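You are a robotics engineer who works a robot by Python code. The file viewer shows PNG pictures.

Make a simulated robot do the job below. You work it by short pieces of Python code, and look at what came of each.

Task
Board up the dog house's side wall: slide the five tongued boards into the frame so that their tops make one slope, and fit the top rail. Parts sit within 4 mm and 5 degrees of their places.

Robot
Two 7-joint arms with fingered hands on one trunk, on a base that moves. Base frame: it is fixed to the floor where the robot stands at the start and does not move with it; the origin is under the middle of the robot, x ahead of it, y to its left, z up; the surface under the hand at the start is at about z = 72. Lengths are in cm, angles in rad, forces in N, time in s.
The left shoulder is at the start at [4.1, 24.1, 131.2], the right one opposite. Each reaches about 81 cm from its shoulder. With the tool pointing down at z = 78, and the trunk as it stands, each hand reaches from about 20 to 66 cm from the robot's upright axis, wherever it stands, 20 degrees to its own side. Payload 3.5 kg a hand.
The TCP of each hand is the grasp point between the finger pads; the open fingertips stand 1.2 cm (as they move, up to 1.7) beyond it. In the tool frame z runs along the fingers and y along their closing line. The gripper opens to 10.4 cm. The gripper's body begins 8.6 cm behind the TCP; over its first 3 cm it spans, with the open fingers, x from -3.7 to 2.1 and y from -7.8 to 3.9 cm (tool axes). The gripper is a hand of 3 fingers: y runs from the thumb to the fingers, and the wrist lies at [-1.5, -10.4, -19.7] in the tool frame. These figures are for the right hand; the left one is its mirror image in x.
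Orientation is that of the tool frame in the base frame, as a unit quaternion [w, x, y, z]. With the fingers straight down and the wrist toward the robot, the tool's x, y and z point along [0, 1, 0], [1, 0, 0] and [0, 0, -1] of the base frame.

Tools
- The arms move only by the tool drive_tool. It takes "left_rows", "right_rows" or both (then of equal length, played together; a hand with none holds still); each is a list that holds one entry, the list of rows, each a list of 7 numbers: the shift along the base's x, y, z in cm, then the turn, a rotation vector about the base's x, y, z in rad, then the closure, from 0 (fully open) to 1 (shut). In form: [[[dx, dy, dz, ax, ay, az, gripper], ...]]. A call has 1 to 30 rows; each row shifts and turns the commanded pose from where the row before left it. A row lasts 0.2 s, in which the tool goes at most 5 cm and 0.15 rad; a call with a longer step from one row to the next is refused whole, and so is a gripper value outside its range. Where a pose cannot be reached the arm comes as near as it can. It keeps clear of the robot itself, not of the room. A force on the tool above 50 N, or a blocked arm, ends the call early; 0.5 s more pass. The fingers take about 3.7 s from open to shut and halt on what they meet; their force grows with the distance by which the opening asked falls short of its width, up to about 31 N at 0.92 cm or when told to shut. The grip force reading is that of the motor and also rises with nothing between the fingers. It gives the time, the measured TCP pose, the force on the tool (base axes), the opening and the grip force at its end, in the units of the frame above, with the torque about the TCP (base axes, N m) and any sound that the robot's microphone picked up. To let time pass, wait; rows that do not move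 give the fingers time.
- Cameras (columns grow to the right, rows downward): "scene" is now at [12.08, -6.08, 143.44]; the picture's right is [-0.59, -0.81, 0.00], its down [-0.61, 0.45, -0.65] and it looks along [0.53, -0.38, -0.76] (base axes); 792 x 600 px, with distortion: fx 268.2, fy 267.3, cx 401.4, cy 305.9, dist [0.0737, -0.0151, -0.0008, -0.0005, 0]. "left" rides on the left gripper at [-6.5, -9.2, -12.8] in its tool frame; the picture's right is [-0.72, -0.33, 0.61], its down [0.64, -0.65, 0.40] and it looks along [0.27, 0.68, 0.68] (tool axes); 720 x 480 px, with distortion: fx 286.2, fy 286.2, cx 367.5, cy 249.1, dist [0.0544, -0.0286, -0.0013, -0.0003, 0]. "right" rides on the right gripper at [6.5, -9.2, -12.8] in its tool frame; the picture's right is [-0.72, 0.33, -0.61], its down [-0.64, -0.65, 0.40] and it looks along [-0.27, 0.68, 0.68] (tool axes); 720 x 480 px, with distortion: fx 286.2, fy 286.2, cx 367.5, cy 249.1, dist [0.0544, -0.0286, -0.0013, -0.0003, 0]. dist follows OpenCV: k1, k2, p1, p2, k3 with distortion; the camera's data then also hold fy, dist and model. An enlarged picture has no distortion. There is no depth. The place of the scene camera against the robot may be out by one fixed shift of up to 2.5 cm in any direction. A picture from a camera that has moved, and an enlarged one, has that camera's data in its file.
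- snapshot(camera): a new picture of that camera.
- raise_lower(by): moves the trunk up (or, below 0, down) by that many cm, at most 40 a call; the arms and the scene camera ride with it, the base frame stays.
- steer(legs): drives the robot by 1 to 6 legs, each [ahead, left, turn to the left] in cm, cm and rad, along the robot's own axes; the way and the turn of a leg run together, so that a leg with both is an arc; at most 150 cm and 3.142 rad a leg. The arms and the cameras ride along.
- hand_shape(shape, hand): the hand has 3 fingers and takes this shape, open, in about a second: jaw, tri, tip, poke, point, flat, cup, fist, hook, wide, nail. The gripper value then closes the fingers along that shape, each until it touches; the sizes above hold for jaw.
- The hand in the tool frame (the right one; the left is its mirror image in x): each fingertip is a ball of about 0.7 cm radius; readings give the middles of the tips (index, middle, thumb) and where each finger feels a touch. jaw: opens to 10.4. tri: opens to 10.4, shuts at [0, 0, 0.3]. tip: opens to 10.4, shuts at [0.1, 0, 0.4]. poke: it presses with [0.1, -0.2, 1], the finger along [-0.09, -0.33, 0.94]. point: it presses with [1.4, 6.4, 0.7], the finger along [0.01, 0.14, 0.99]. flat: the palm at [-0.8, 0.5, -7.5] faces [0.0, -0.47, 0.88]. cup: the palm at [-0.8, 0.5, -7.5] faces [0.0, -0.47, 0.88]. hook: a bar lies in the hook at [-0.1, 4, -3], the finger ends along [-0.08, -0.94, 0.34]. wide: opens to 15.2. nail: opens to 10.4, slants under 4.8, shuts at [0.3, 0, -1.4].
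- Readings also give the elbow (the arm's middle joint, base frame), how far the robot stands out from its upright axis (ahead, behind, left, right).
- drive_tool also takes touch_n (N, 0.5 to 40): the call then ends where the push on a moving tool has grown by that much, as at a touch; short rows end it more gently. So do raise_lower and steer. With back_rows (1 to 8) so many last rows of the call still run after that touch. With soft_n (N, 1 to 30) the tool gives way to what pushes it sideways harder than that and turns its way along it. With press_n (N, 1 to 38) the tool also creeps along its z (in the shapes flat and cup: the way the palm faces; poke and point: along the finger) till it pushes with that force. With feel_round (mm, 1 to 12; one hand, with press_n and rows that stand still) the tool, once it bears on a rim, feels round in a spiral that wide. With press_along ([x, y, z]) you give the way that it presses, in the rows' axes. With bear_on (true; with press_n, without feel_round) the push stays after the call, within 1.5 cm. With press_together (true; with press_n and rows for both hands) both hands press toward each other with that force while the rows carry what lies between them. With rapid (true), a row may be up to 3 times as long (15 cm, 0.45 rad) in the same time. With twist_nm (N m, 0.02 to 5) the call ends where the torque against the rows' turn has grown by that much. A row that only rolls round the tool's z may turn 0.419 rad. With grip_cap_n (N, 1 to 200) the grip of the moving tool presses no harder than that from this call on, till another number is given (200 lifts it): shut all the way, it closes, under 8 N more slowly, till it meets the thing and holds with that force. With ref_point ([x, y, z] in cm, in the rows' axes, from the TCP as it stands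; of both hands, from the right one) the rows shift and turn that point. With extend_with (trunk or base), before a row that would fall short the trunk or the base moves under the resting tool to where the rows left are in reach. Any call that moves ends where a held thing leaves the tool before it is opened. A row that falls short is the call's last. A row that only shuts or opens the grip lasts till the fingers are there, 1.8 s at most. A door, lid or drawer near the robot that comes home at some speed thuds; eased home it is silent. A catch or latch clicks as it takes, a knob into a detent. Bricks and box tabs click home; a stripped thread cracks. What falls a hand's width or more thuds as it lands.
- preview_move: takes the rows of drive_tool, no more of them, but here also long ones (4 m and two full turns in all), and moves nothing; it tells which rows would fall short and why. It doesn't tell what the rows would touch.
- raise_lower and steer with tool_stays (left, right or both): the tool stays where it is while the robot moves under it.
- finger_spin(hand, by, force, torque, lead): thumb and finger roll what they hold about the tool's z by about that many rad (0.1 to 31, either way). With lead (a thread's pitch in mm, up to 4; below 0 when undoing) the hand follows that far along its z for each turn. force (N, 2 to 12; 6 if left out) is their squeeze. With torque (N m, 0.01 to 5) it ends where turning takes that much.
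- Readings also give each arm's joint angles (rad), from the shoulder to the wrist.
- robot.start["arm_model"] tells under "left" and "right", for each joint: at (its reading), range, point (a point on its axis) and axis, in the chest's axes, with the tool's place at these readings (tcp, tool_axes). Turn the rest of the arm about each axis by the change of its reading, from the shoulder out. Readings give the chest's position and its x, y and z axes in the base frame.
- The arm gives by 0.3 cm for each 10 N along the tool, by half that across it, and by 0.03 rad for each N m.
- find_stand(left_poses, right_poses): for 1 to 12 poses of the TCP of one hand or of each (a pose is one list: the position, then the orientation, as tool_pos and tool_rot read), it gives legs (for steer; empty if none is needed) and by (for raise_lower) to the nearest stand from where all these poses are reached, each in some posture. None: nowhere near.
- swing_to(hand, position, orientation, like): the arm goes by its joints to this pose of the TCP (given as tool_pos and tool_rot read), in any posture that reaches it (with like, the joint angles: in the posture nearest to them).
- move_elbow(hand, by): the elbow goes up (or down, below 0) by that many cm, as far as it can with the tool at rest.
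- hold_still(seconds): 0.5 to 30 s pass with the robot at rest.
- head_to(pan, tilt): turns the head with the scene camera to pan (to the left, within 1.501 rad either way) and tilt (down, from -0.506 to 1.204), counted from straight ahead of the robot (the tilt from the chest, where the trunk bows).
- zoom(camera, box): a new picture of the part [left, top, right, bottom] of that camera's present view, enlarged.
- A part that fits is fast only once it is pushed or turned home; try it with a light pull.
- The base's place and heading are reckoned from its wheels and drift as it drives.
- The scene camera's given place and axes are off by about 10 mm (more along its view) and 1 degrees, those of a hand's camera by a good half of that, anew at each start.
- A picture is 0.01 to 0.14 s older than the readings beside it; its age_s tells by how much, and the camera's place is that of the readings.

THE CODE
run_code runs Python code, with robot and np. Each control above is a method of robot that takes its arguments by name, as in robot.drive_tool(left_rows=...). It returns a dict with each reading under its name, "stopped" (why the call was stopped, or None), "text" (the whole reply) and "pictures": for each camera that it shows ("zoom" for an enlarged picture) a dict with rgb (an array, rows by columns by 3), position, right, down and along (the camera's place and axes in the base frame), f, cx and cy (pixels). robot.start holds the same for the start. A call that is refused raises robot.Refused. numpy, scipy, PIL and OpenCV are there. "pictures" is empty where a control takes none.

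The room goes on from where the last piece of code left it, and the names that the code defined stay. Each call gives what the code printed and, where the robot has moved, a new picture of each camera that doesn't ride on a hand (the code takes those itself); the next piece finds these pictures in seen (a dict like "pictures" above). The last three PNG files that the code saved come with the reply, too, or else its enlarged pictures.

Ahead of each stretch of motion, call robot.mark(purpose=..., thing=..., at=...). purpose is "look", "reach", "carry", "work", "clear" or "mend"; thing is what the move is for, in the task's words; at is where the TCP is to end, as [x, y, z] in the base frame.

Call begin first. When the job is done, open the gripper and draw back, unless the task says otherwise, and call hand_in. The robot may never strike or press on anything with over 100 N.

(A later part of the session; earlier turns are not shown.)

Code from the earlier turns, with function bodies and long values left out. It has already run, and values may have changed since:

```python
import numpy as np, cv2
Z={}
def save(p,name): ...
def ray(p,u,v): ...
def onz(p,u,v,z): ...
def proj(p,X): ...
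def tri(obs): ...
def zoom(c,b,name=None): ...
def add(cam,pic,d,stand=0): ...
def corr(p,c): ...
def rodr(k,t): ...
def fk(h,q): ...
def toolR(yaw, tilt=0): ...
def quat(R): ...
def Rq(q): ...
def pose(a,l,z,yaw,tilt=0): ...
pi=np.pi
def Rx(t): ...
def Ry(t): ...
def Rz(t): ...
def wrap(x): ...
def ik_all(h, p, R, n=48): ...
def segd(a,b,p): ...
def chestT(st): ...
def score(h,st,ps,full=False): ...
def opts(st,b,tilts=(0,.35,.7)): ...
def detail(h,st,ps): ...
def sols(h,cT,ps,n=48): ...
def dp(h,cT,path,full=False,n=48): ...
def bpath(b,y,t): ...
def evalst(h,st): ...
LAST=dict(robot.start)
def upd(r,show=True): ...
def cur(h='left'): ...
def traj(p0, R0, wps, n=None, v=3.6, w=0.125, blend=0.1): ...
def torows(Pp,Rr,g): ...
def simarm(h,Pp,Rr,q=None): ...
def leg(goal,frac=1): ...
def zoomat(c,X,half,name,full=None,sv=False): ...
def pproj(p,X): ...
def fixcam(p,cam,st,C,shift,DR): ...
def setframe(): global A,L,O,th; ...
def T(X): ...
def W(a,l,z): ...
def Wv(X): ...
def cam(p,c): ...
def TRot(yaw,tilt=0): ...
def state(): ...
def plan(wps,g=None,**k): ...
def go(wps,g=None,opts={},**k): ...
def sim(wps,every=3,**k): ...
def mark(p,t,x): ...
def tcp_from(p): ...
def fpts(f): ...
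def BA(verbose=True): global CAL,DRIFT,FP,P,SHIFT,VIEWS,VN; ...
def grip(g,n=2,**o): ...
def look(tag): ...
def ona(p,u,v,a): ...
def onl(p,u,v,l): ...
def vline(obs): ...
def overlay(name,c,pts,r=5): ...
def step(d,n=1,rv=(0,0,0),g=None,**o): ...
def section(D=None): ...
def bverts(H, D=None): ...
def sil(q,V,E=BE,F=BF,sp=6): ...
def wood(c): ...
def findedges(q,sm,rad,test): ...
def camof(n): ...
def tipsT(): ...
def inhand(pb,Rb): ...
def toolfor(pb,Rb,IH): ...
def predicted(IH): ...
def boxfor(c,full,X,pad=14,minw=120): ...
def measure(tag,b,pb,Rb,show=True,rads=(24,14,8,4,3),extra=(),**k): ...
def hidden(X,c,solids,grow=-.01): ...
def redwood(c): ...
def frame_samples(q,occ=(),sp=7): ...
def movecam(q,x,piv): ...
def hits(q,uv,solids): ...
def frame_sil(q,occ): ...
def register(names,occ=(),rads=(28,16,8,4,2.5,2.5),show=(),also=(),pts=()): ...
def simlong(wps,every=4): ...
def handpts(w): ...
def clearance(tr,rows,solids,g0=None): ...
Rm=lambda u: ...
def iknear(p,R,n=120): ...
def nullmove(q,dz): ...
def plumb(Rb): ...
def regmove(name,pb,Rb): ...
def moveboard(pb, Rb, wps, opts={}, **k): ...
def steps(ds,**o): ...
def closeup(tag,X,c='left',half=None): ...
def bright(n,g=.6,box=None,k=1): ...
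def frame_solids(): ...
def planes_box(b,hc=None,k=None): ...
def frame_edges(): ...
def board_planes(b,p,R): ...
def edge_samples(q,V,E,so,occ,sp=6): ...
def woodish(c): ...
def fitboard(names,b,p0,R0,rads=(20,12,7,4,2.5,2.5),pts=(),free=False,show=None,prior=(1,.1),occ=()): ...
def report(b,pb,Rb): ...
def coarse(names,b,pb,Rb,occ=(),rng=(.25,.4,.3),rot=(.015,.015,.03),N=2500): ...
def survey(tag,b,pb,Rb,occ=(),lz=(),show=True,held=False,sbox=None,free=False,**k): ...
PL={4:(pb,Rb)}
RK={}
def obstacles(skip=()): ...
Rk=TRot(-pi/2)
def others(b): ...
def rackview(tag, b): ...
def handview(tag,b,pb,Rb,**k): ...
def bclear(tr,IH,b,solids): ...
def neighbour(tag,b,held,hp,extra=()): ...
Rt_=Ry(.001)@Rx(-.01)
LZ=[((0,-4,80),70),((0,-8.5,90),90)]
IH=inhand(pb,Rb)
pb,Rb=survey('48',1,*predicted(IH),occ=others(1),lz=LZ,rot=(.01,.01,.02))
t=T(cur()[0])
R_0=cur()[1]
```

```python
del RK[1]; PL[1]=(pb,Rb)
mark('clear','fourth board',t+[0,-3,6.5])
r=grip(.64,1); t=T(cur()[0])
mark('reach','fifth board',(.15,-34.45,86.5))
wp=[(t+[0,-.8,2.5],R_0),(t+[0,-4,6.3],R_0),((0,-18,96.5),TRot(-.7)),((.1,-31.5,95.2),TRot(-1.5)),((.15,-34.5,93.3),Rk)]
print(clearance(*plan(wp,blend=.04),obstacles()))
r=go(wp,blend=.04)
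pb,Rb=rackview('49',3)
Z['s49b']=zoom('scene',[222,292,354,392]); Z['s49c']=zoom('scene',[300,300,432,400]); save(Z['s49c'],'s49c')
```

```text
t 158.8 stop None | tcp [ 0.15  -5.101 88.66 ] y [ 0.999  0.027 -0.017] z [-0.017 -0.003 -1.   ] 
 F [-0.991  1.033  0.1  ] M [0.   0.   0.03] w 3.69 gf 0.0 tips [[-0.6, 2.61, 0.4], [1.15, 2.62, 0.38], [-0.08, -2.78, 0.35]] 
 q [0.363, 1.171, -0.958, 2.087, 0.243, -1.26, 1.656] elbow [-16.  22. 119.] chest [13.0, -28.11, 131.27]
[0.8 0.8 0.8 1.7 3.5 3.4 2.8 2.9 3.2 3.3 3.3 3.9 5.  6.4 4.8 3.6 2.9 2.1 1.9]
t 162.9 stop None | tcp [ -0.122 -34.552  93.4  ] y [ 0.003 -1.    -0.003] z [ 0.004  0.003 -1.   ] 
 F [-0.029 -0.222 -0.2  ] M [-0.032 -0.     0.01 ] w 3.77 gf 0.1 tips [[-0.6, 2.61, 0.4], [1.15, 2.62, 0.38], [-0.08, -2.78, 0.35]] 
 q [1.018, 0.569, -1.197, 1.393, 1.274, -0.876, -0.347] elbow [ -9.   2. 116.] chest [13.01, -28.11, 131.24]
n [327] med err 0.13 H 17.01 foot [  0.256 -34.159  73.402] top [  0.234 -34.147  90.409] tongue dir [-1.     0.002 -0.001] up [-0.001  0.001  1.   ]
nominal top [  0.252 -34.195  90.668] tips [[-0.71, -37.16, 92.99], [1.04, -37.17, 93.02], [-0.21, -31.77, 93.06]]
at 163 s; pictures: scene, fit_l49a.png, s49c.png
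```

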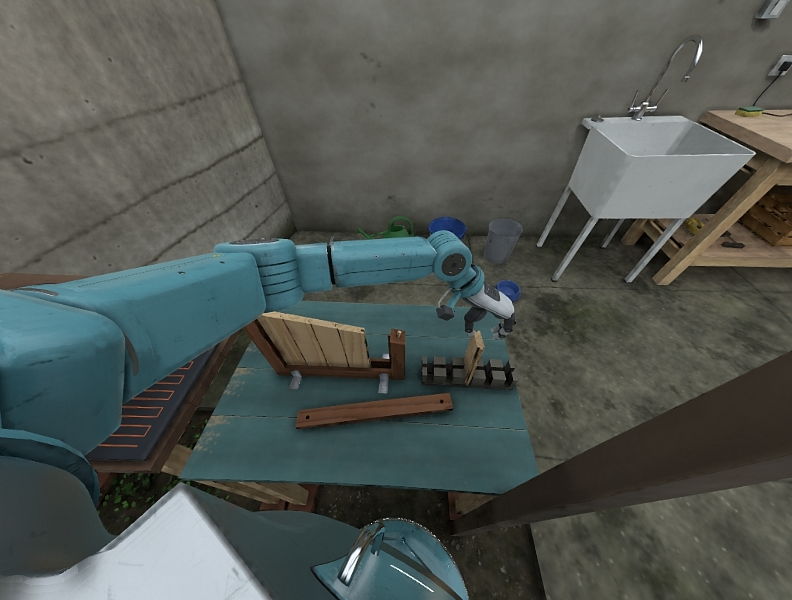

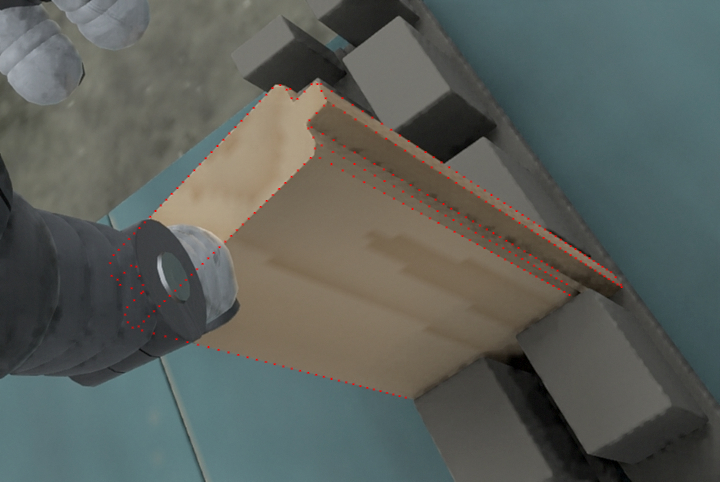

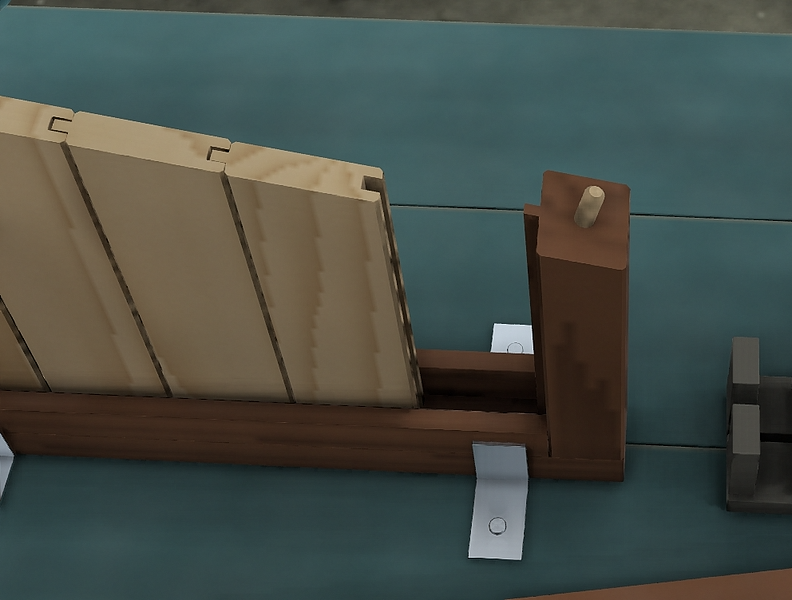

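```python
t=T(cur()[0])
r=go([(t+[0.03,0,-6.95],Rk)],v=1.6)
r=grip(1,2,grip_cap_n=12); print(r.get('left_touch'),r.get('left_mean force'))
assert len(r['left_touch'])==3 and LAST['left_grasp_force']>9
IH=inhand(pb,Rb)
mark('carry','fifth board',(-.2,-10.8,87.6))
r=steps([(0,0,z) for z in(.15,.35,.6,.8,.9,.9,.8,.5,.3)])
pb,Rb=handview('50',3,*predicted(IH))
IH=inhand(pb,Rb); pe,Re=toolfor((0,-10.9,93.2),np.eye(3),IH); print(pe)
wp=[((0,-31,100),TRot(-1.9)),((0,-24,107.2),TRot(-2.4)),((0,-14.5,107.2),TRot(-3.0)),(pe,Re)]
K=dict(v=1.6,w=.11,blend=.05); tr,rows=plan(wp,**K); cl=bclear(tr,IH,3,obstacles([3])); print(len(rows[0]),cl); sim(wp,**K)
```

```text
t 164.6 stop None | tcp [  0.334 -34.649  86.48 ] y [ 0.001 -1.     0.005] z [-0.003 -0.005 -1.   ] 
 F [-0.404 -0.668  0.   ] M [-0.041 -0.004  0.05 ] w 3.77 gf 0.0 tips [[-0.6, 2.61, 0.4], [1.15, 2.62, 0.38], [-0.08, -2.78, 0.35]] 
 q [0.925, 0.473, -1.19, 1.164, 1.33, -0.764, -0.553] elbow [-10.  -0. 114.] chest [13.01, -28.11, 131.23]
t 166.6 stop None | tcp [  0.331 -34.671  86.46 ] y [ 0.001 -1.     0.005] z [-0.003 -0.005 -1.   ] 
 F [-0.316 -0.003  0.8  ] M [ 0.007 -0.019  0.03 ] w 0.99 gf 12.0 tips [[-0.61, 1.13, 0.46], [1.1, 1.24, 0.39], [-0.04, -1.38, 0.33]] 
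 q [0.925, 0.473, -1.19, 1.164, 1.33, -0.763, -0.553] elbow [-10.  -0. 114.] chest [13.0, -28.11, 131.24]
[[-0.55, 0.75, 0.39], [1.09, 0.73, 0.47], [-0.1, -0.95, 0.3]] [-0.14, 0.13, 0.22]
t 168.8 stop None | tcp [  0.217 -34.615  91.53 ] y [ 0.001 -1.     0.005] z [-0.003 -0.005 -1.   ] 
 F [-0.603  0.215 -0.8  ] M [-0.009 -0.003  0.02 ] w 0.94 gf 11.8 tips [[-0.61, 1.13, 0.46], [1.1, 1.24, 0.39], [-0.04, -1.38, 0.33]] 
 q [0.997, 0.552, -1.203, 1.335, 1.304, -0.843, -0.408] elbow [ -9.   1. 116.] chest [12.94, -28.17, 131.33]
 touch [[-0.59, 0.67, 0.41], [1.08, 0.7, 0.51], [0.03, -0.88, 0.28]] mean F None None
n [439] med err 0.15 H 17.01 foot [  0.246 -34.148  78.649] top [  0.1   -34.577  95.65 ] tongue dir [-1.     0.015 -0.008] up [-0.009 -0.025  1.   ]
tips in board frame [[-1.29, 0.51, 12.47], [-1.37, -1.2, 12.52], [1.23, -0.02, 12.52]]
[ -0.141 -10.983 106.089]
23 [ 1.3  1.8  2.8  4.2  5.6  7.   8.4  9.7 10.1  8.9  7.7  6.5  5.3  4.5  3.4  2.   2.   2.   2.   2.   1.8  1.4  1.1  0.8]
[  0.2 -34.6  91.5] [ 1.    0.54 -1.2   1.32  1.31 -0.84 -0.42] [ -9.   1. 116.] 0.0
[  0.1 -33.4  94.4] [ 1.04  0.59 -1.18  1.37  1.41 -0.93 -0.55] [ -8.   2. 117.] 0.0
[  0.  -31.6  98.7] [ 1.1   0.64 -1.14  1.42  1.55 -1.07 -0.72] [ -7.   3. 119.] 0.0
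[  0.  -28.8 102.3] [ 1.15  0.69 -1.1   1.42  1.7  -1.24 -0.94] [ -7.   4. 121.] 0.0
[  0.  -25.6 105.6] [ 1.21  0.72 -1.08  1.4   1.81 -1.44 -1.16] [ -6.   5. 122.] 0.0
[ -0.  -21.6 107.2] [ 1.24  0.75 -1.07  1.36  1.89 -1.64 -1.4 ] [ -6.   6. 123.] 0.0
[  0.  -17.  107.2] [ 1.25  0.79 -1.08  1.35  1.91 -1.83 -1.68] [ -6.   7. 124.] 0.0
[ -0.1 -12.5 106.6] [ 1.24  0.84 -1.11  1.37  1.9  -1.96 -1.91] [ -6.   9. 124.] 0.0
[ -0.1 -11.  106.1] [ 1.23  0.86 -1.11  1.37  1.9  -1.99 -1.97] [ -7.   9. 124.] 0.0
every row is in reach
left fingertips at the last pose, as now bent (base frame): [[60.8, -37.0, 105.9], [60.2, -38.6, 105.8], [63.0, -38.4, 105.9]]
at 169 s; pictures: scene, fit_l50a.png
```

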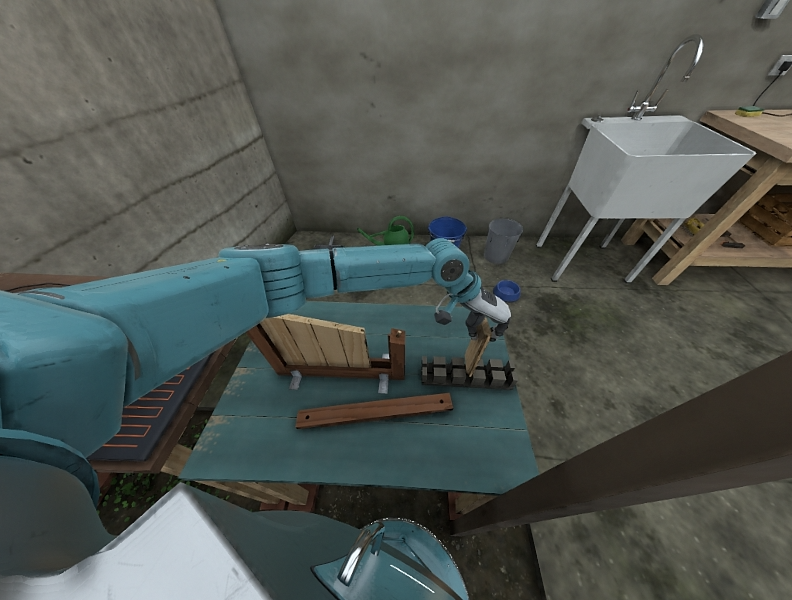

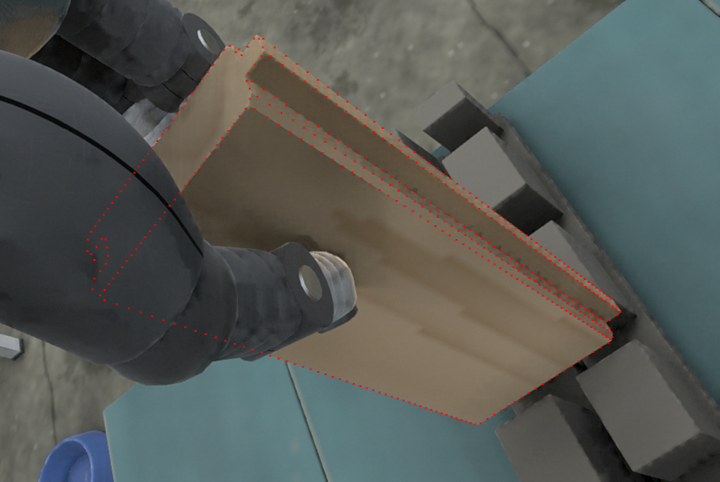

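```python
r=go(wp,**K); print(r.get('left_touch'))
pb,Rb=handview('51',3,*predicted(IH))
LZ=[((0,-15,90),70),((0,-9,92.5),60)]
pb,Rb=survey('51',3,pb,Rb,occ=others(3),held=True,lz=LZ,sbox=[300,262,432,362]); P1=PL[1]; neighbour('51',1,3,(pb,Rb),['l51d','s51c'])
```

```text
t 173.9 stop None | tcp [ -0.273 -11.139 106.17 ] y [-0.999 -0.015  0.034] z [-0.034  0.014 -0.999] 
 F [-0.479  0.469 -0.3  ] M [-0.016 -0.016 -0.02 ] w 0.94 gf 11.9 tips [[-0.61, 1.13, 0.46], [1.1, 1.24, 0.39], [-0.07, -1.54, 0.28]] 
 q [1.365, 0.888, -1.335, 1.367, 2.002, -1.909, -2.004] elbow [ -6.  10. 127.] chest [12.94, -28.17, 131.36]
[[-0.68, 0.76, 0.4], [1.15, 0.63, 0.38], [-0.02, -0.86, 0.33]]
n [400] med err 0.14 H 17.01 foot [ -0.203 -10.849  93.254] top [ -0.027 -10.978 110.26 ] tongue dir [-0.02   1.     0.008] up [ 0.01  -0.008  1.   ]
tips in board frame [[-1.34, 0.43, 12.49], [-1.46, -1.28, 12.55], [1.33, -0.12, 12.6]]
reg ['l51a', 'l51c', 'l51d', 'l51b'] [97, 269, 121, 110] 0.29 [-0.009 -0.363  0.084 -0.003 -0.001 -0.003]
reg ['s51a', 's51b', 's51c'] [145, 289, 305] 0.26 [ 0.003 -0.054  0.015 -0.    -0.    -0.001]
n [385, 238, 367, 462] med err 0.35 H 17.01 foot [ -0.217 -11.273  93.294] top [ -0.103 -11.377 110.301] tongue dir [-0.02   1.     0.006] up [ 0.007 -0.006  1.   ]
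tips in board frame [[-1.3, 0.47, 12.55], [-1.42, -1.24, 12.61], [1.37, -0.1, 12.65]]
tongue tip foot [-0.284 -7.891 93.316] top [ -0.163  -8.    111.168] groove foot [ -0.163 -14.072  93.277] top [ -0.053 -14.172 109.584]
n [86, 45, 207, 209, 257] med err 0.3 H 18.41 foot [ 0.02  -5.395 74.544] top [-0.041 -5.399 92.951] tongue dir [0.001 1.    0.   ] up [-0.003 -0.     1.   ]
tongue tip foot [ 0.024 -2.012 74.545] top [-0.04  -2.016 93.798] groove foot [ 0.017 -8.195 74.544] top [-0.042 -8.199 92.251]
at 174 s; pictures: scene, fit_l51c.png, fit_l51d.png, fit_s51a.png
```

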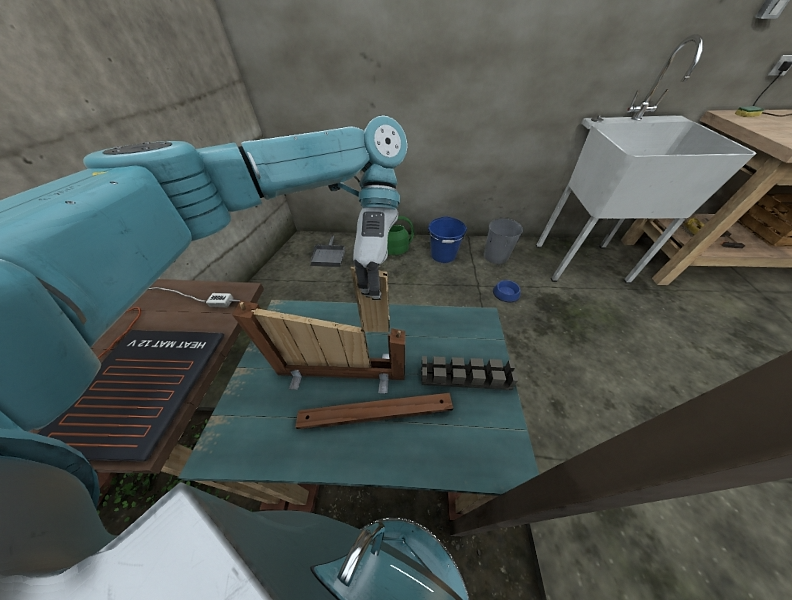

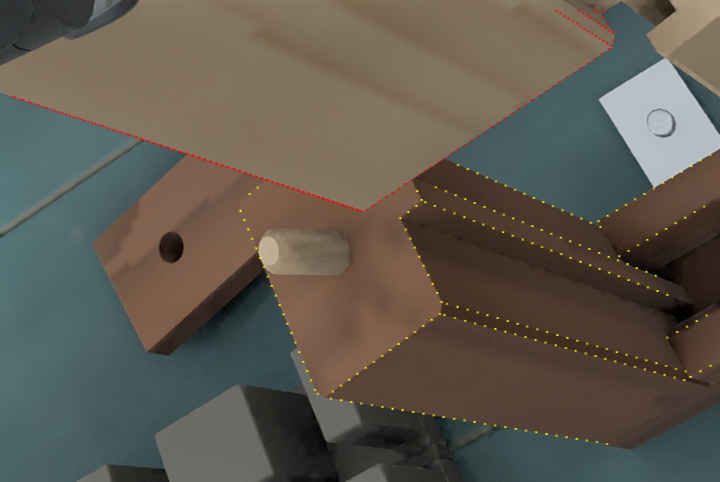

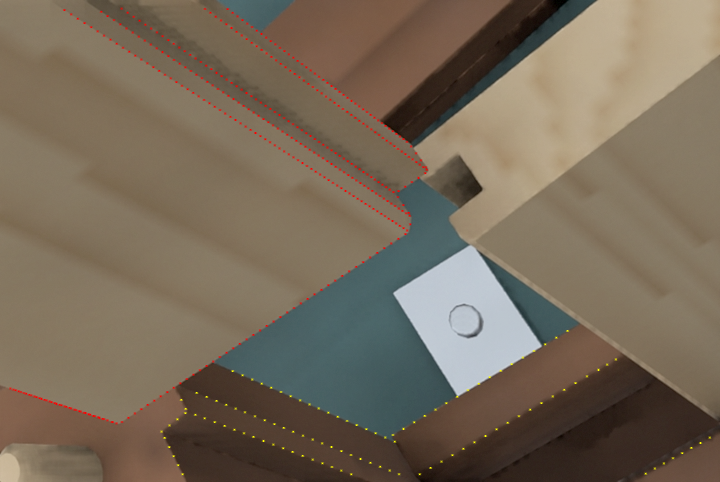

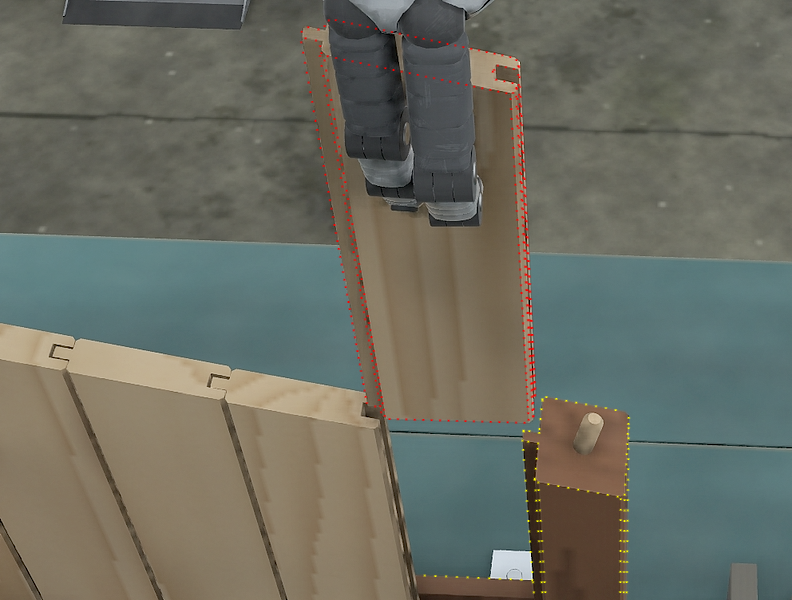

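```python
Rt_=Rz(.007)
r,IH=moveboard(pb,Rb,[((-.02,-11.17,92.65),Rt_)],n=5,blend=.03)
SB=[300,262,432,362]
pb,Rb=survey('52',3,*predicted(IH),occ=others(3),lz=LZ,sbox=SB,rot=(.02,.015,.02))
```

```text
t 175.2 stop None | tcp [ -0.136 -10.891 105.49 ] y [-1.    -0.006  0.026] z [-0.026  0.008 -1.   ] 
 F [-0.156 -0.16  -0.2  ] M [ 0.016 -0.016  0.01 ] w 0.94 gf 11.9 tips [[-0.61, 1.13, 0.46], [1.1, 1.24, 0.39], [-0.07, -1.54, 0.28]] 
 q [1.353, 0.895, -1.333, 1.372, 1.986, -1.897, -2.026] elbow [ -6.   9. 126.] chest [12.94, -28.16, 131.36]
reg ['l52a', 'l52c', 'l52d', 'l52b'] [107, 252, 96, 97] 0.29 [-0.089 -0.399  0.027 -0.001  0.001 -0.001]
reg ['s52a', 's52b', 's52c'] [141, 297, 309] 0.22 [ 0.004 -0.05   0.014 -0.    -0.    -0.001]
n [398, 275, 431, 445] med err 0.29 H 17.01 foot [  0.034 -11.128  92.67 ] top [  0.002 -11.097 109.678] tongue dir [-0.009  1.    -0.002] up [-0.002  0.002  1.   ]
tips in board frame [[-1.39, 0.43, 12.44], [-1.51, -1.28, 12.5], [1.28, -0.12, 12.54]]
tongue tip foot [ 0.003 -7.746 92.664] top [ -0.03   -7.713 110.517] groove foot [  0.059 -13.928  92.676] top [  0.029 -13.898 108.983]
at 175 s; pictures: scene, fit_l52c.png, fit_l52d.png, fit_s52a.png
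```

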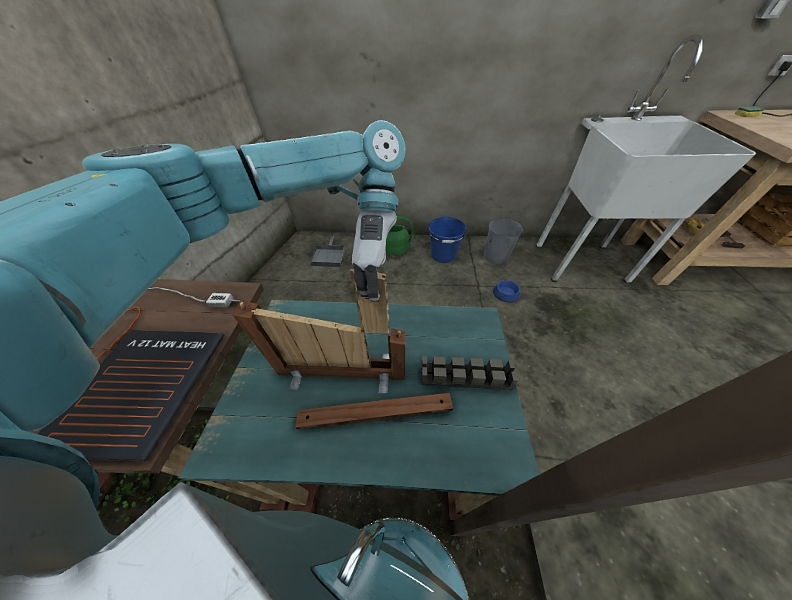

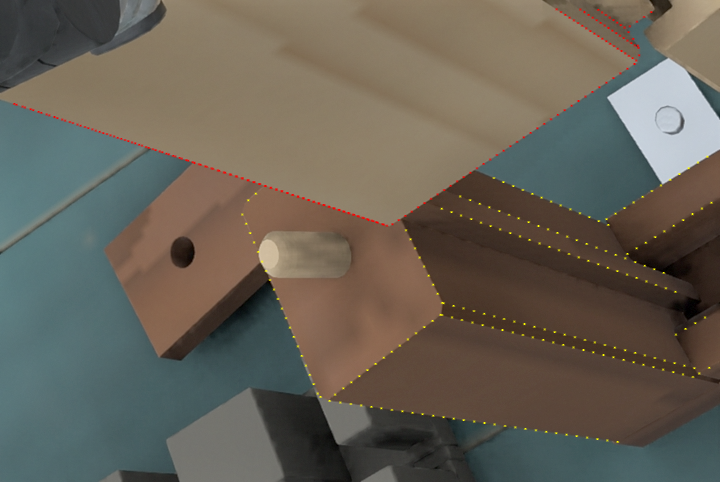

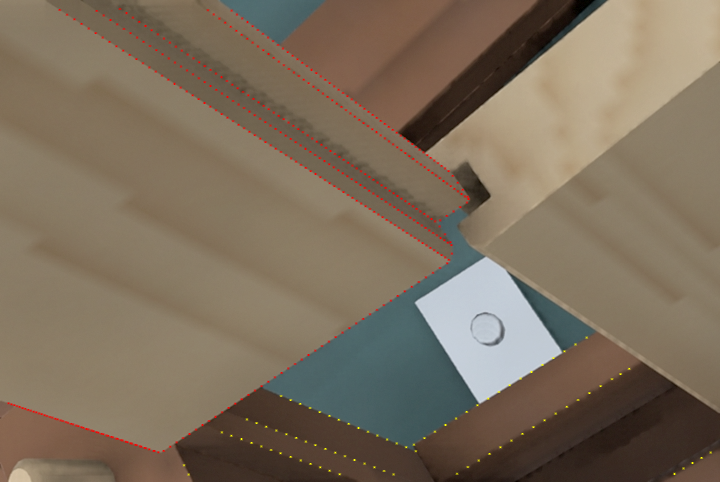

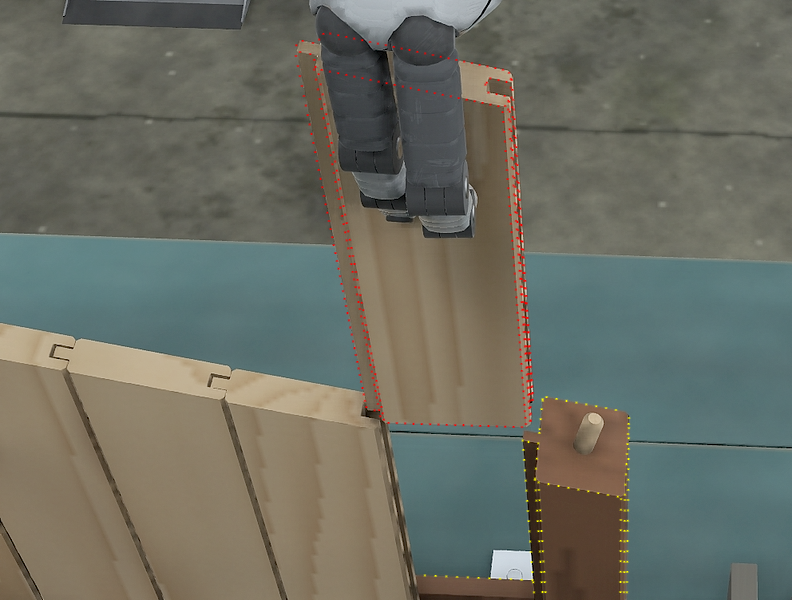

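```python
IH=inhand(pb,Rb)
r=steps([(-.03,0,-.05),(-.015,0,-.1),(0,0,-.12),(0,0,-.12),(0,0,-.15),(0,0,-.2),(0,0,-.25),(0,0,-.2),(0,0,-.1),(0,0,0)],touch_n=2)
pb,Rb=survey('53',3,*predicted(IH),occ=others(3),lz=LZ,sbox=SB,rot=(.02,.015,.02))
```

```text
t 177.5 stop None | tcp [ -0.12 -10.6  104.19] y [-1.    -0.006  0.026] z [-0.026  0.008 -1.   ] 
 F [ 0.375  0.447 -1.7  ] M [-0.01   0.028  0.04 ] w 0.91 gf 11.7 tips [[-0.61, 1.13, 0.46], [1.1, 1.24, 0.39], [0.06, -1.4, 0.3]] 
 q [1.325, 0.895, -1.337, 1.368, 1.969, -1.874, -2.046] elbow [ -6.  10. 125.] chest [12.94, -28.16, 131.36]
 touch [[-0.61, 0.62, 0.49], [1.15, 0.57, 0.4], [0.1, -0.93, 0.33]] mean F None None
reg ['l53a', 'l53c', 'l53d', 'l53b'] [122, 238, 96, 102] 0.25 [ 0.032 -0.433  0.152 -0.003 -0.    -0.003]
reg ['s53a', 's53b', 's53c'] [141, 291, 301] 0.23 [ 0.006 -0.048  0.005 -0.    -0.    -0.001]
n [399, 252, 413, 414] med err 0.27 H 17.01 foot [ -0.06  -10.994  91.277] top [ -0.084 -10.929 108.284] tongue dir [-0.009  1.    -0.004] up [-0.001  0.004  1.   ]
tips in board frame [[-1.17, 0.53, 12.66], [-1.29, -1.18, 12.72], [1.36, -0.16, 12.75]]
tongue tip foot [-0.09  -7.611 91.264] top [ -0.115  -7.543 109.116] groove foot [ -0.035 -13.794  91.287] top [ -0.058 -13.732 107.594]
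at 178 s; pictures: scene, fit_l53c.png, fit_l53d.png, fit_s53a.png
```

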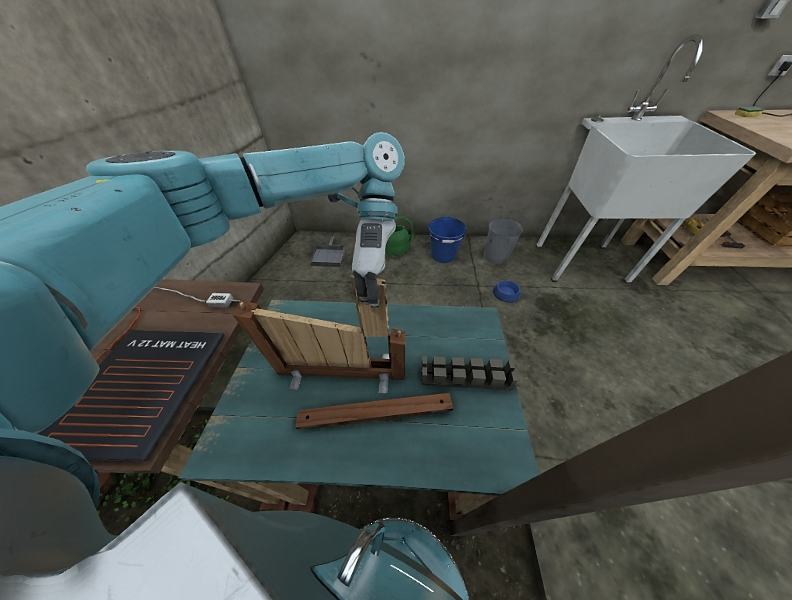

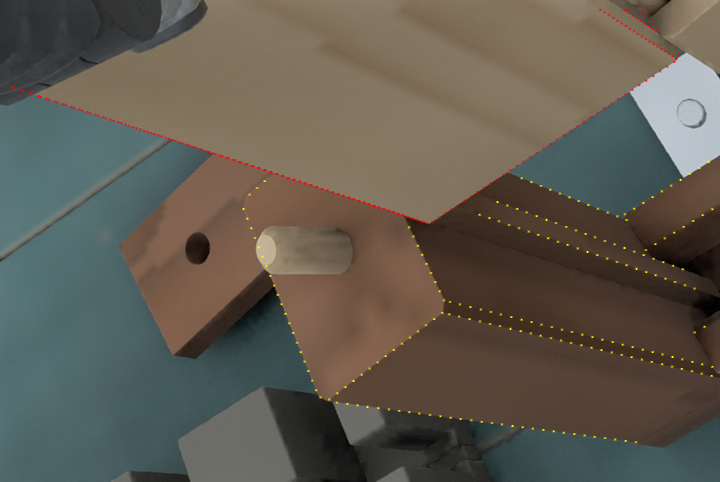

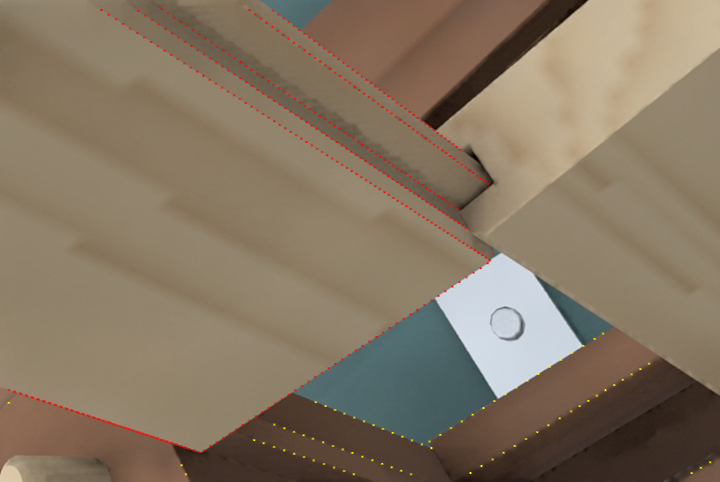

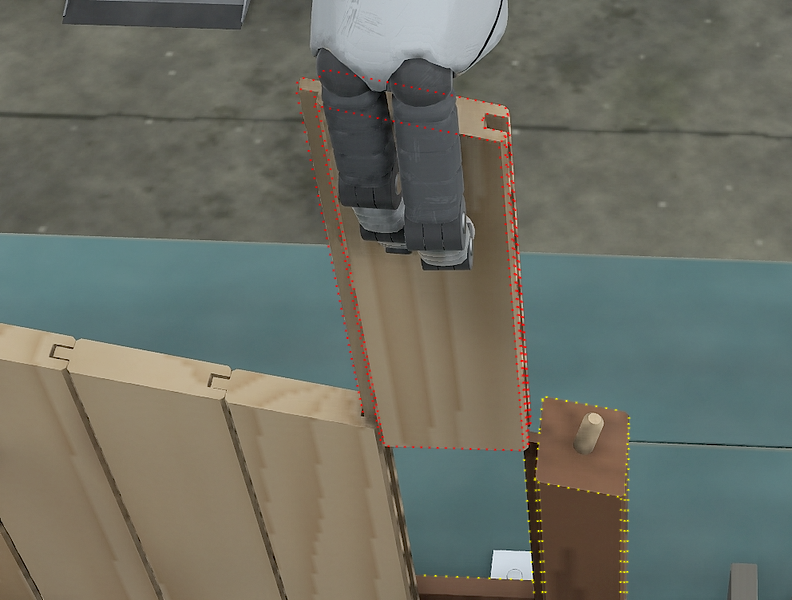

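```python
IH=inhand(pb,Rb)
r=steps([(.02,-.04,-.08),(.015,-.04,-.12),(0,-.03,-.12),(0,0,-.15),(0,0,-.25),(0,0,-.4),(0,0,-.5),(0,0,-.5),(0,0,-.5),(0,0,-.4)],touch_n=2.5)
pb,Rb=survey('54',3,*predicted(IH),occ=others(3),lz=LZ,sbox=[300,275,432,375],rot=(.02,.015,.02))
```

```text
t 178.9 stop stopped in row 4 (left hand): the force on the tool changed by as much as was asked; the commanded pose now lies on the row's line, as far along as the tool got | tcp [ -0.175 -10.778 103.98 ] y [-1.    -0.006  0.024] z [-0.024  0.007 -1.   ] 
 F [ 0.039 -0.727  0.4  ] M [ 0.016 -0.016  0.01 ] w 0.82 gf 12.5 tips [[-0.45, 1.04, 0.4], [1.15, 1.05, 0.35], [0.06, -1.59, 0.37]] 
 q [1.321, 0.89, -1.337, 1.361, 1.965, -1.873, -2.049] elbow [ -6.  10. 125.] chest [12.93, -28.16, 131.36]
 touch [[-0.61, 0.47, 0.41], [1.21, 0.61, 0.42], [0.04, -1.01, 0.41]] mean F None None
reg ['l54a', 'l54c', 'l54d', 'l54b'] [107, 244, 74, 102] 0.31 [-0.179 -0.36   0.021 -0.002 -0.    -0.003]
reg ['s54a', 's54b', 's54c'] [293, 287, 295] 0.26 [ 0.001 -0.054  0.022 -0.    -0.    -0.001]
n [346, 188, 407, 375] med err 0.32 H 17.01 foot [ -0.243 -11.051  91.146] top [  0.18  -11.079 108.148] tongue dir [0.025 1.    0.001] up [ 0.025 -0.002  1.   ]
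tips in board frame [[-1.5, 0.35, 12.46], [-1.46, -1.25, 12.5], [1.15, -0.09, 12.49]]
tongue tip foot [-0.157 -7.669 91.149] top [  0.286  -7.698 108.997] groove foot [ -0.314 -13.85   91.143] top [  0.091 -13.877 107.445]
at 179 s; pictures: scene, fit_l54c.png, fit_l54d.png, fit_s54a.png
```

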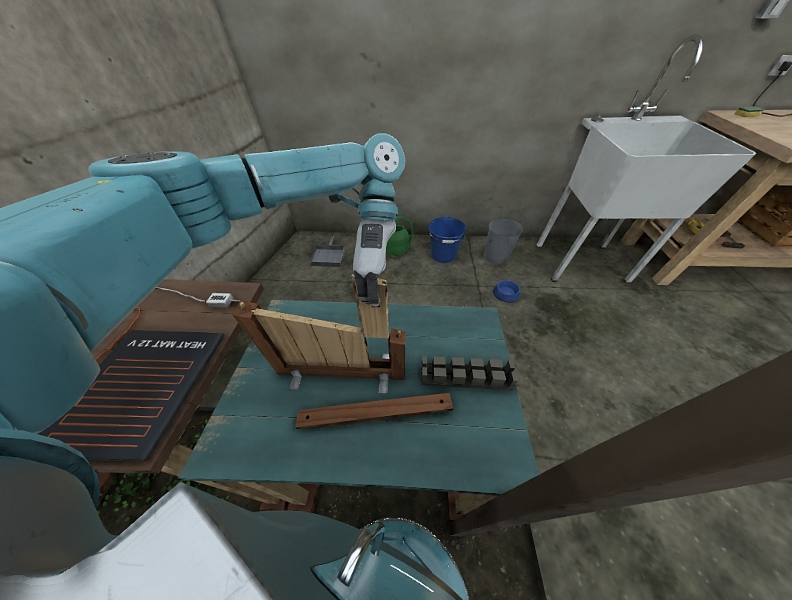

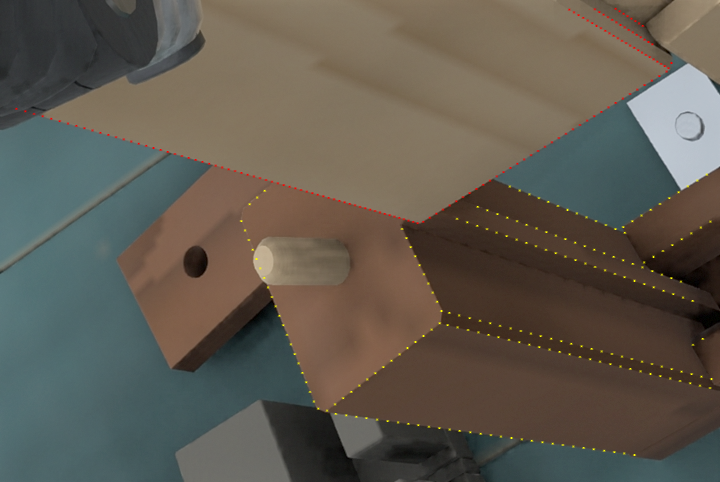

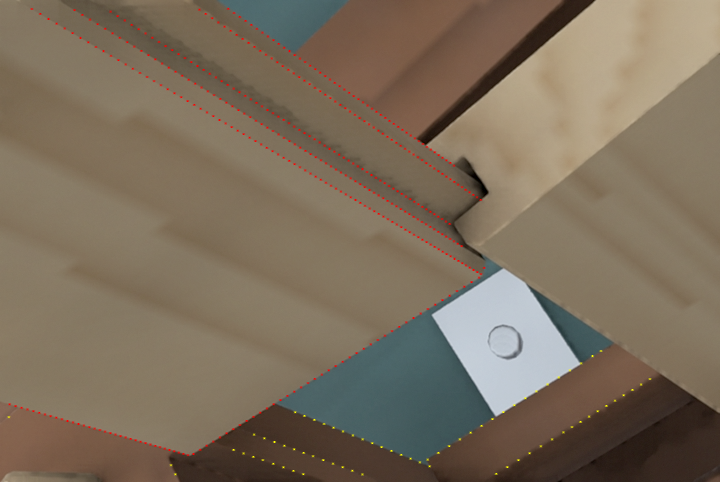

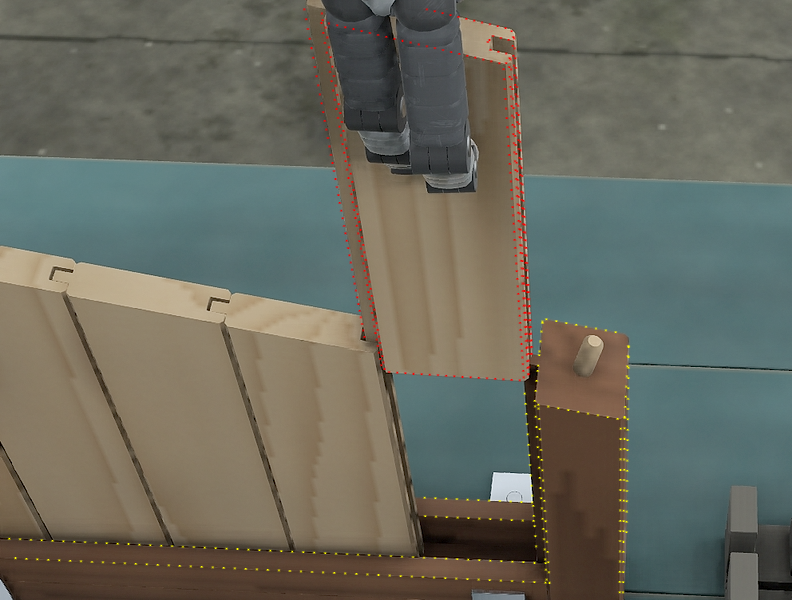

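```python
r,IH=moveboard(pb,Rb,[(pb+[0,0,.2],Rb),((-.03,-11.12,91.35),Rz(.007))],n=5,blend=.03)
SB=[300,275,432,375]
pb,Rb=survey('55',3,*predicted(IH),occ=others(3),lz=LZ,sbox=SB,rot=(.02,.02,.03))
```

```text
t 180.3 stop None | tcp [ -0.212 -10.917 104.27 ] y [-0.999 -0.036  0.002] z [-0.003  0.007 -1.   ] 
 F [ 0.127 -0.062 -1.   ] M [-0.022 -0.029 -0.01 ] w 0.97 gf 12.1 tips [[-0.62, 0.95, 0.39], [1.1, 1.08, 0.27], [-0.09, -1.46, 0.24]] 
 q [1.321, 0.909, -1.328, 1.398, 1.963, -1.847, -2.011] elbow [ -7.  10. 126.] chest [12.94, -28.17, 131.36]
reg ['l55a', 'l55c', 'l55d', 'l55b'] [125, 247, 109, 99] 0.31 [-0.082 -0.395  0.061 -0.002 -0.001 -0.002]
reg ['s55a', 's55b', 's55c'] [287, 289, 297] 0.27 [ 0.    -0.05   0.019 -0.    -0.    -0.001]
n [352, 197, 362, 431] med err 0.31 H 17.01 foot [  0.009 -11.291  91.39 ] top [ -0.003 -11.076 108.395] tongue dir [-0.039  0.999 -0.013] up [-0.001  0.013  1.   ]
tips in board frame [[-1.25, 0.45, 12.57], [-1.39, -1.27, 12.66], [1.15, -0.1, 12.71]]
tongue tip foot [-0.122 -7.911 91.347] top [ -0.134  -7.685 109.198] groove foot [  0.117 -14.089  91.425] top [  0.105 -13.883 107.731]
at 180 s; pictures: scene, fit_l55c.png, fit_l55d.png, fit_s55a.png
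```

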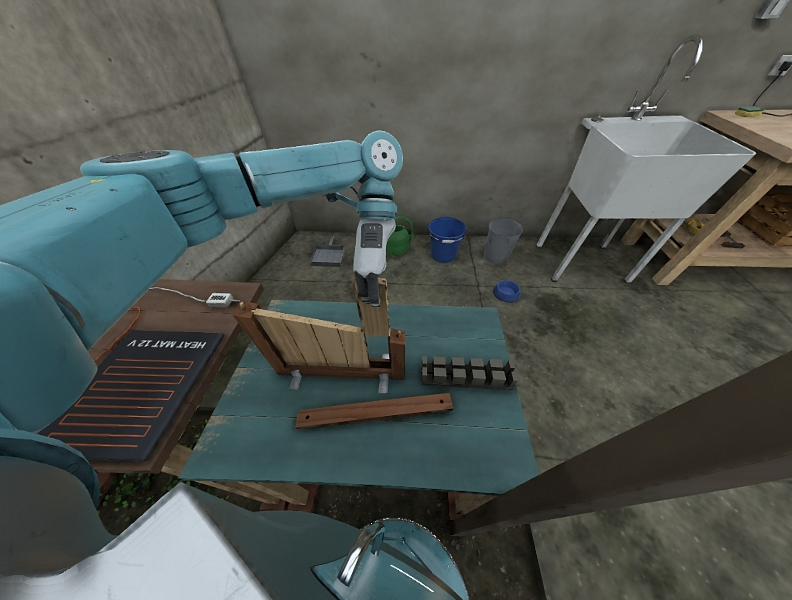

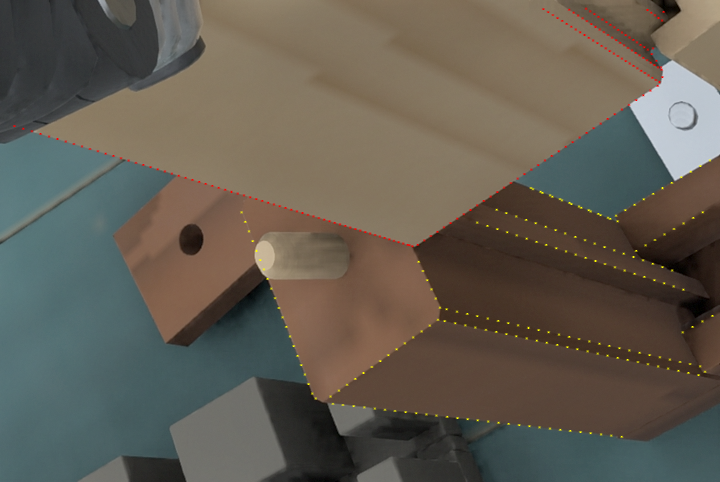

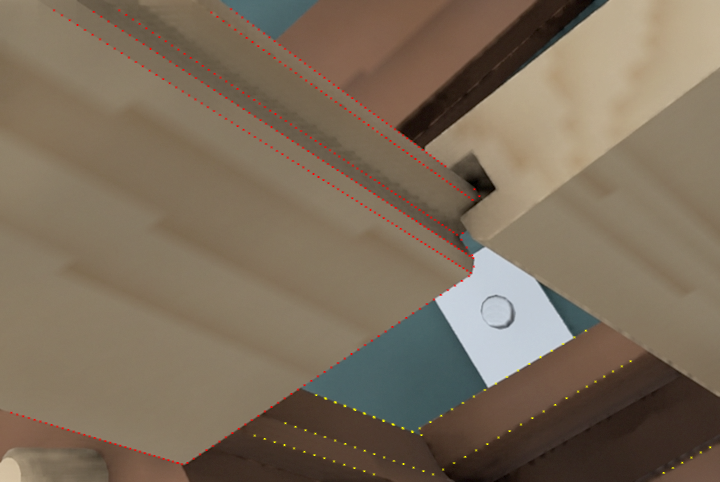

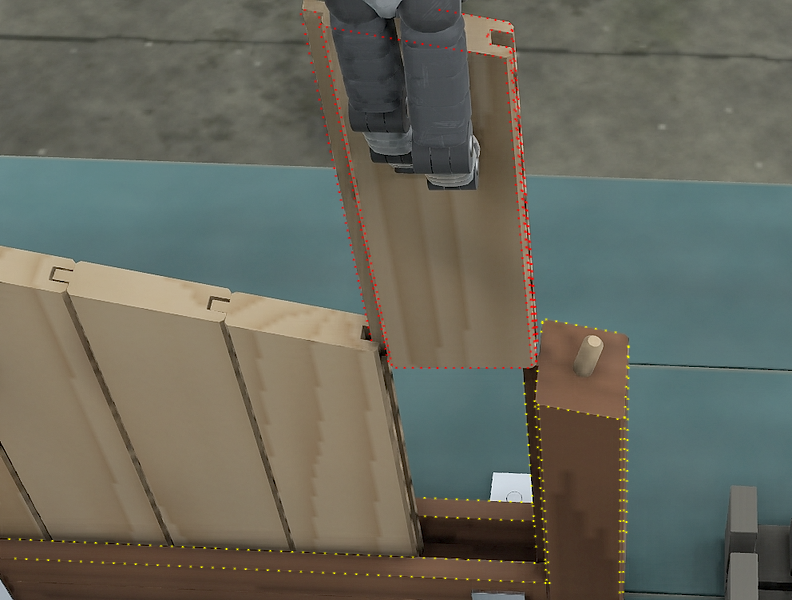

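```python
r,IH=moveboard(pb,Rb,[((-.025,-11.13,91.25),Rz(.01))],n=4,blend=.03)
pb,Rb=survey('56',3,*predicted(IH),occ=others(3),lz=LZ,sbox=SB,rot=(.02,.02,.03),show=False)
save(Z['l56c'],'l56c')
```

```text
t 181.5 stop None | tcp [ -0.171 -10.882 104.05 ] y [-1.    -0.009  0.004] z [-0.005  0.018 -1.   ] 
 F [-0.095 -0.033 -0.6  ] M [-0.032 -0.     0.01 ] w 0.97 gf 11.7 tips [[-0.62, 0.95, 0.39], [1.1, 1.08, 0.27], [-0.09, -1.46, 0.24]] 
 q [1.323, 0.895, -1.333, 1.388, 1.951, -1.864, -2.026] elbow [ -6.  10. 125.] chest [12.94, -28.16, 131.36]
reg ['l56a', 'l56c', 'l56d', 'l56b'] [124, 240, 79, 100] 0.29 [-0.062 -0.359  0.034 -0.002 -0.001 -0.002]
reg ['s56a', 's56b', 's56c'] [287, 289, 297] 0.26 [ 0.    -0.051  0.014 -0.    -0.    -0.001]
n [353, 185, 411, 405] med err 0.32 H 17.01 foot [ -0.017 -11.101  91.213] top [  0.026 -11.112 108.221] tongue dir [-0.013  1.     0.001] up [ 0.003 -0.001  1.   ]
tips in board frame [[-1.2, 0.51, 12.5], [-1.35, -1.21, 12.59], [1.2, -0.04, 12.63]]
tongue tip foot [-0.061 -7.718 91.216] top [ -0.016  -7.73  109.069] groove foot [  0.019 -13.901  91.211] top [  0.061 -13.911 107.519]
at 182 s; pictures: scene, l56c.png
```

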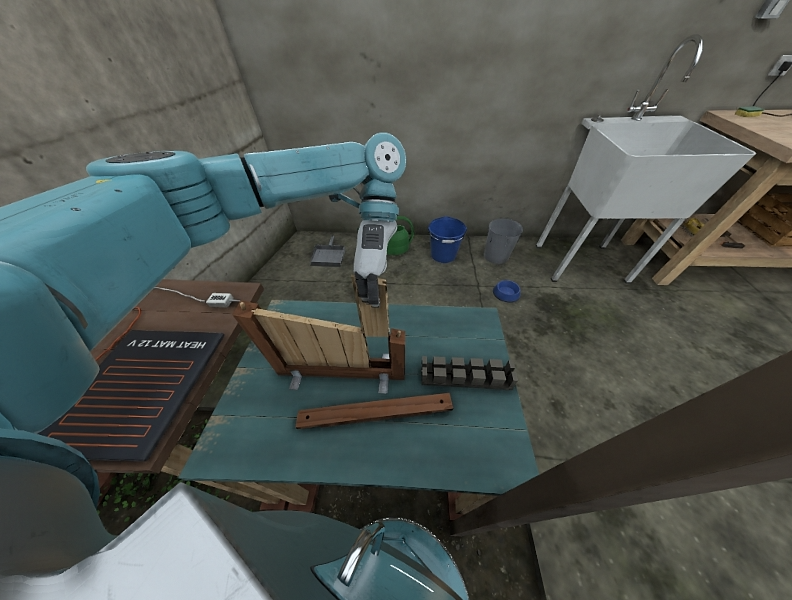

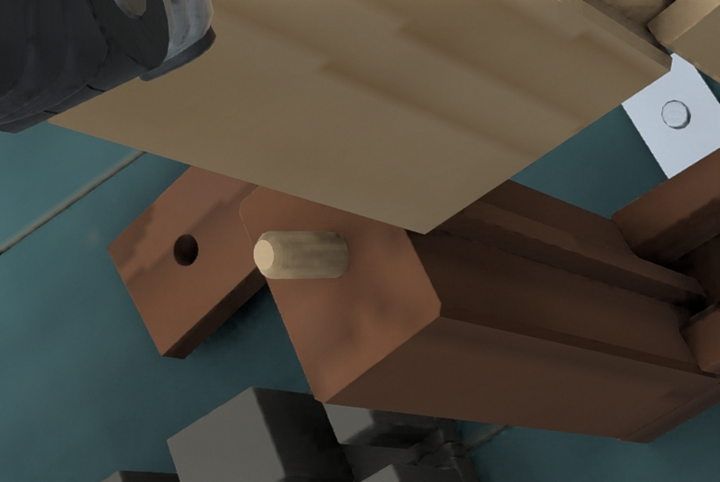

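```python
IH=inhand(pb,Rb)
r=steps([(0,0,-.08),(0,0,-.1),(0,0,-.12),(0,0,-.15),(0,0,-.25),(0,0,-.4),(0,0,-.5),(0,0,-.5),(0,0,-.5),(0,0,-.4)],touch_n=2.5)
pb,Rb=survey('57',3,*predicted(IH),occ=others(3),lz=LZ,sbox=SB,rot=(.02,.02,.03))
```

```text
t 184.1 stop None | tcp [ -0.268 -10.725 101.17 ] y [-1.    -0.009  0.004] z [-0.004  0.015 -1.   ] 
 F [ 0.567  0.196 -0.1  ] M [-0.042  0.06  -0.01 ] w 0.9 gf 12.3 tips [[-0.51, 1.03, 0.37], [1.23, 1.09, 0.39], [0.02, -1.42, 0.3]] 
 q [1.269, 0.881, -1.342, 1.36, 1.915, -1.819, -2.068] elbow [ -7.  10. 124.] chest [12.94, -28.16, 131.36]
 touch [[-0.54, 0.6, 0.4], [1.15, 0.57, 0.39], [-0.02, -1.02, 0.33]] mean F None None
reg ['l57a', 'l57c', 'l57d', 'l57b'] [116, 203, 45, 103] 0.27 [-0.104 -0.284  0.183 -0.002 -0.001 -0.003]
reg ['s57a', 's57b', 's57c'] [286, 290, 294] 0.27 [ 0.008 -0.056  0.015 -0.    -0.    -0.001]
n [309, 157, 299, 358] med err 0.29 H 17.01 foot [ -0.077 -11.002  88.268] top [ -0.089 -11.136 105.275] tongue dir [-0.006  1.     0.008] up [-0.001 -0.008  1.   ]
tips in board frame [[-1.33, 0.62, 12.73], [-1.39, -1.12, 12.7], [1.12, 0.08, 12.79]]
tongue tip foot [-0.098 -7.619 88.294] top [ -0.11   -7.759 106.147] groove foot [ -0.061 -13.802  88.246] top [ -0.072 -13.93  104.553]
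at 184 s; pictures: scene, fit_l57c.png, fit_l57d.png, fit_s57a.png
```

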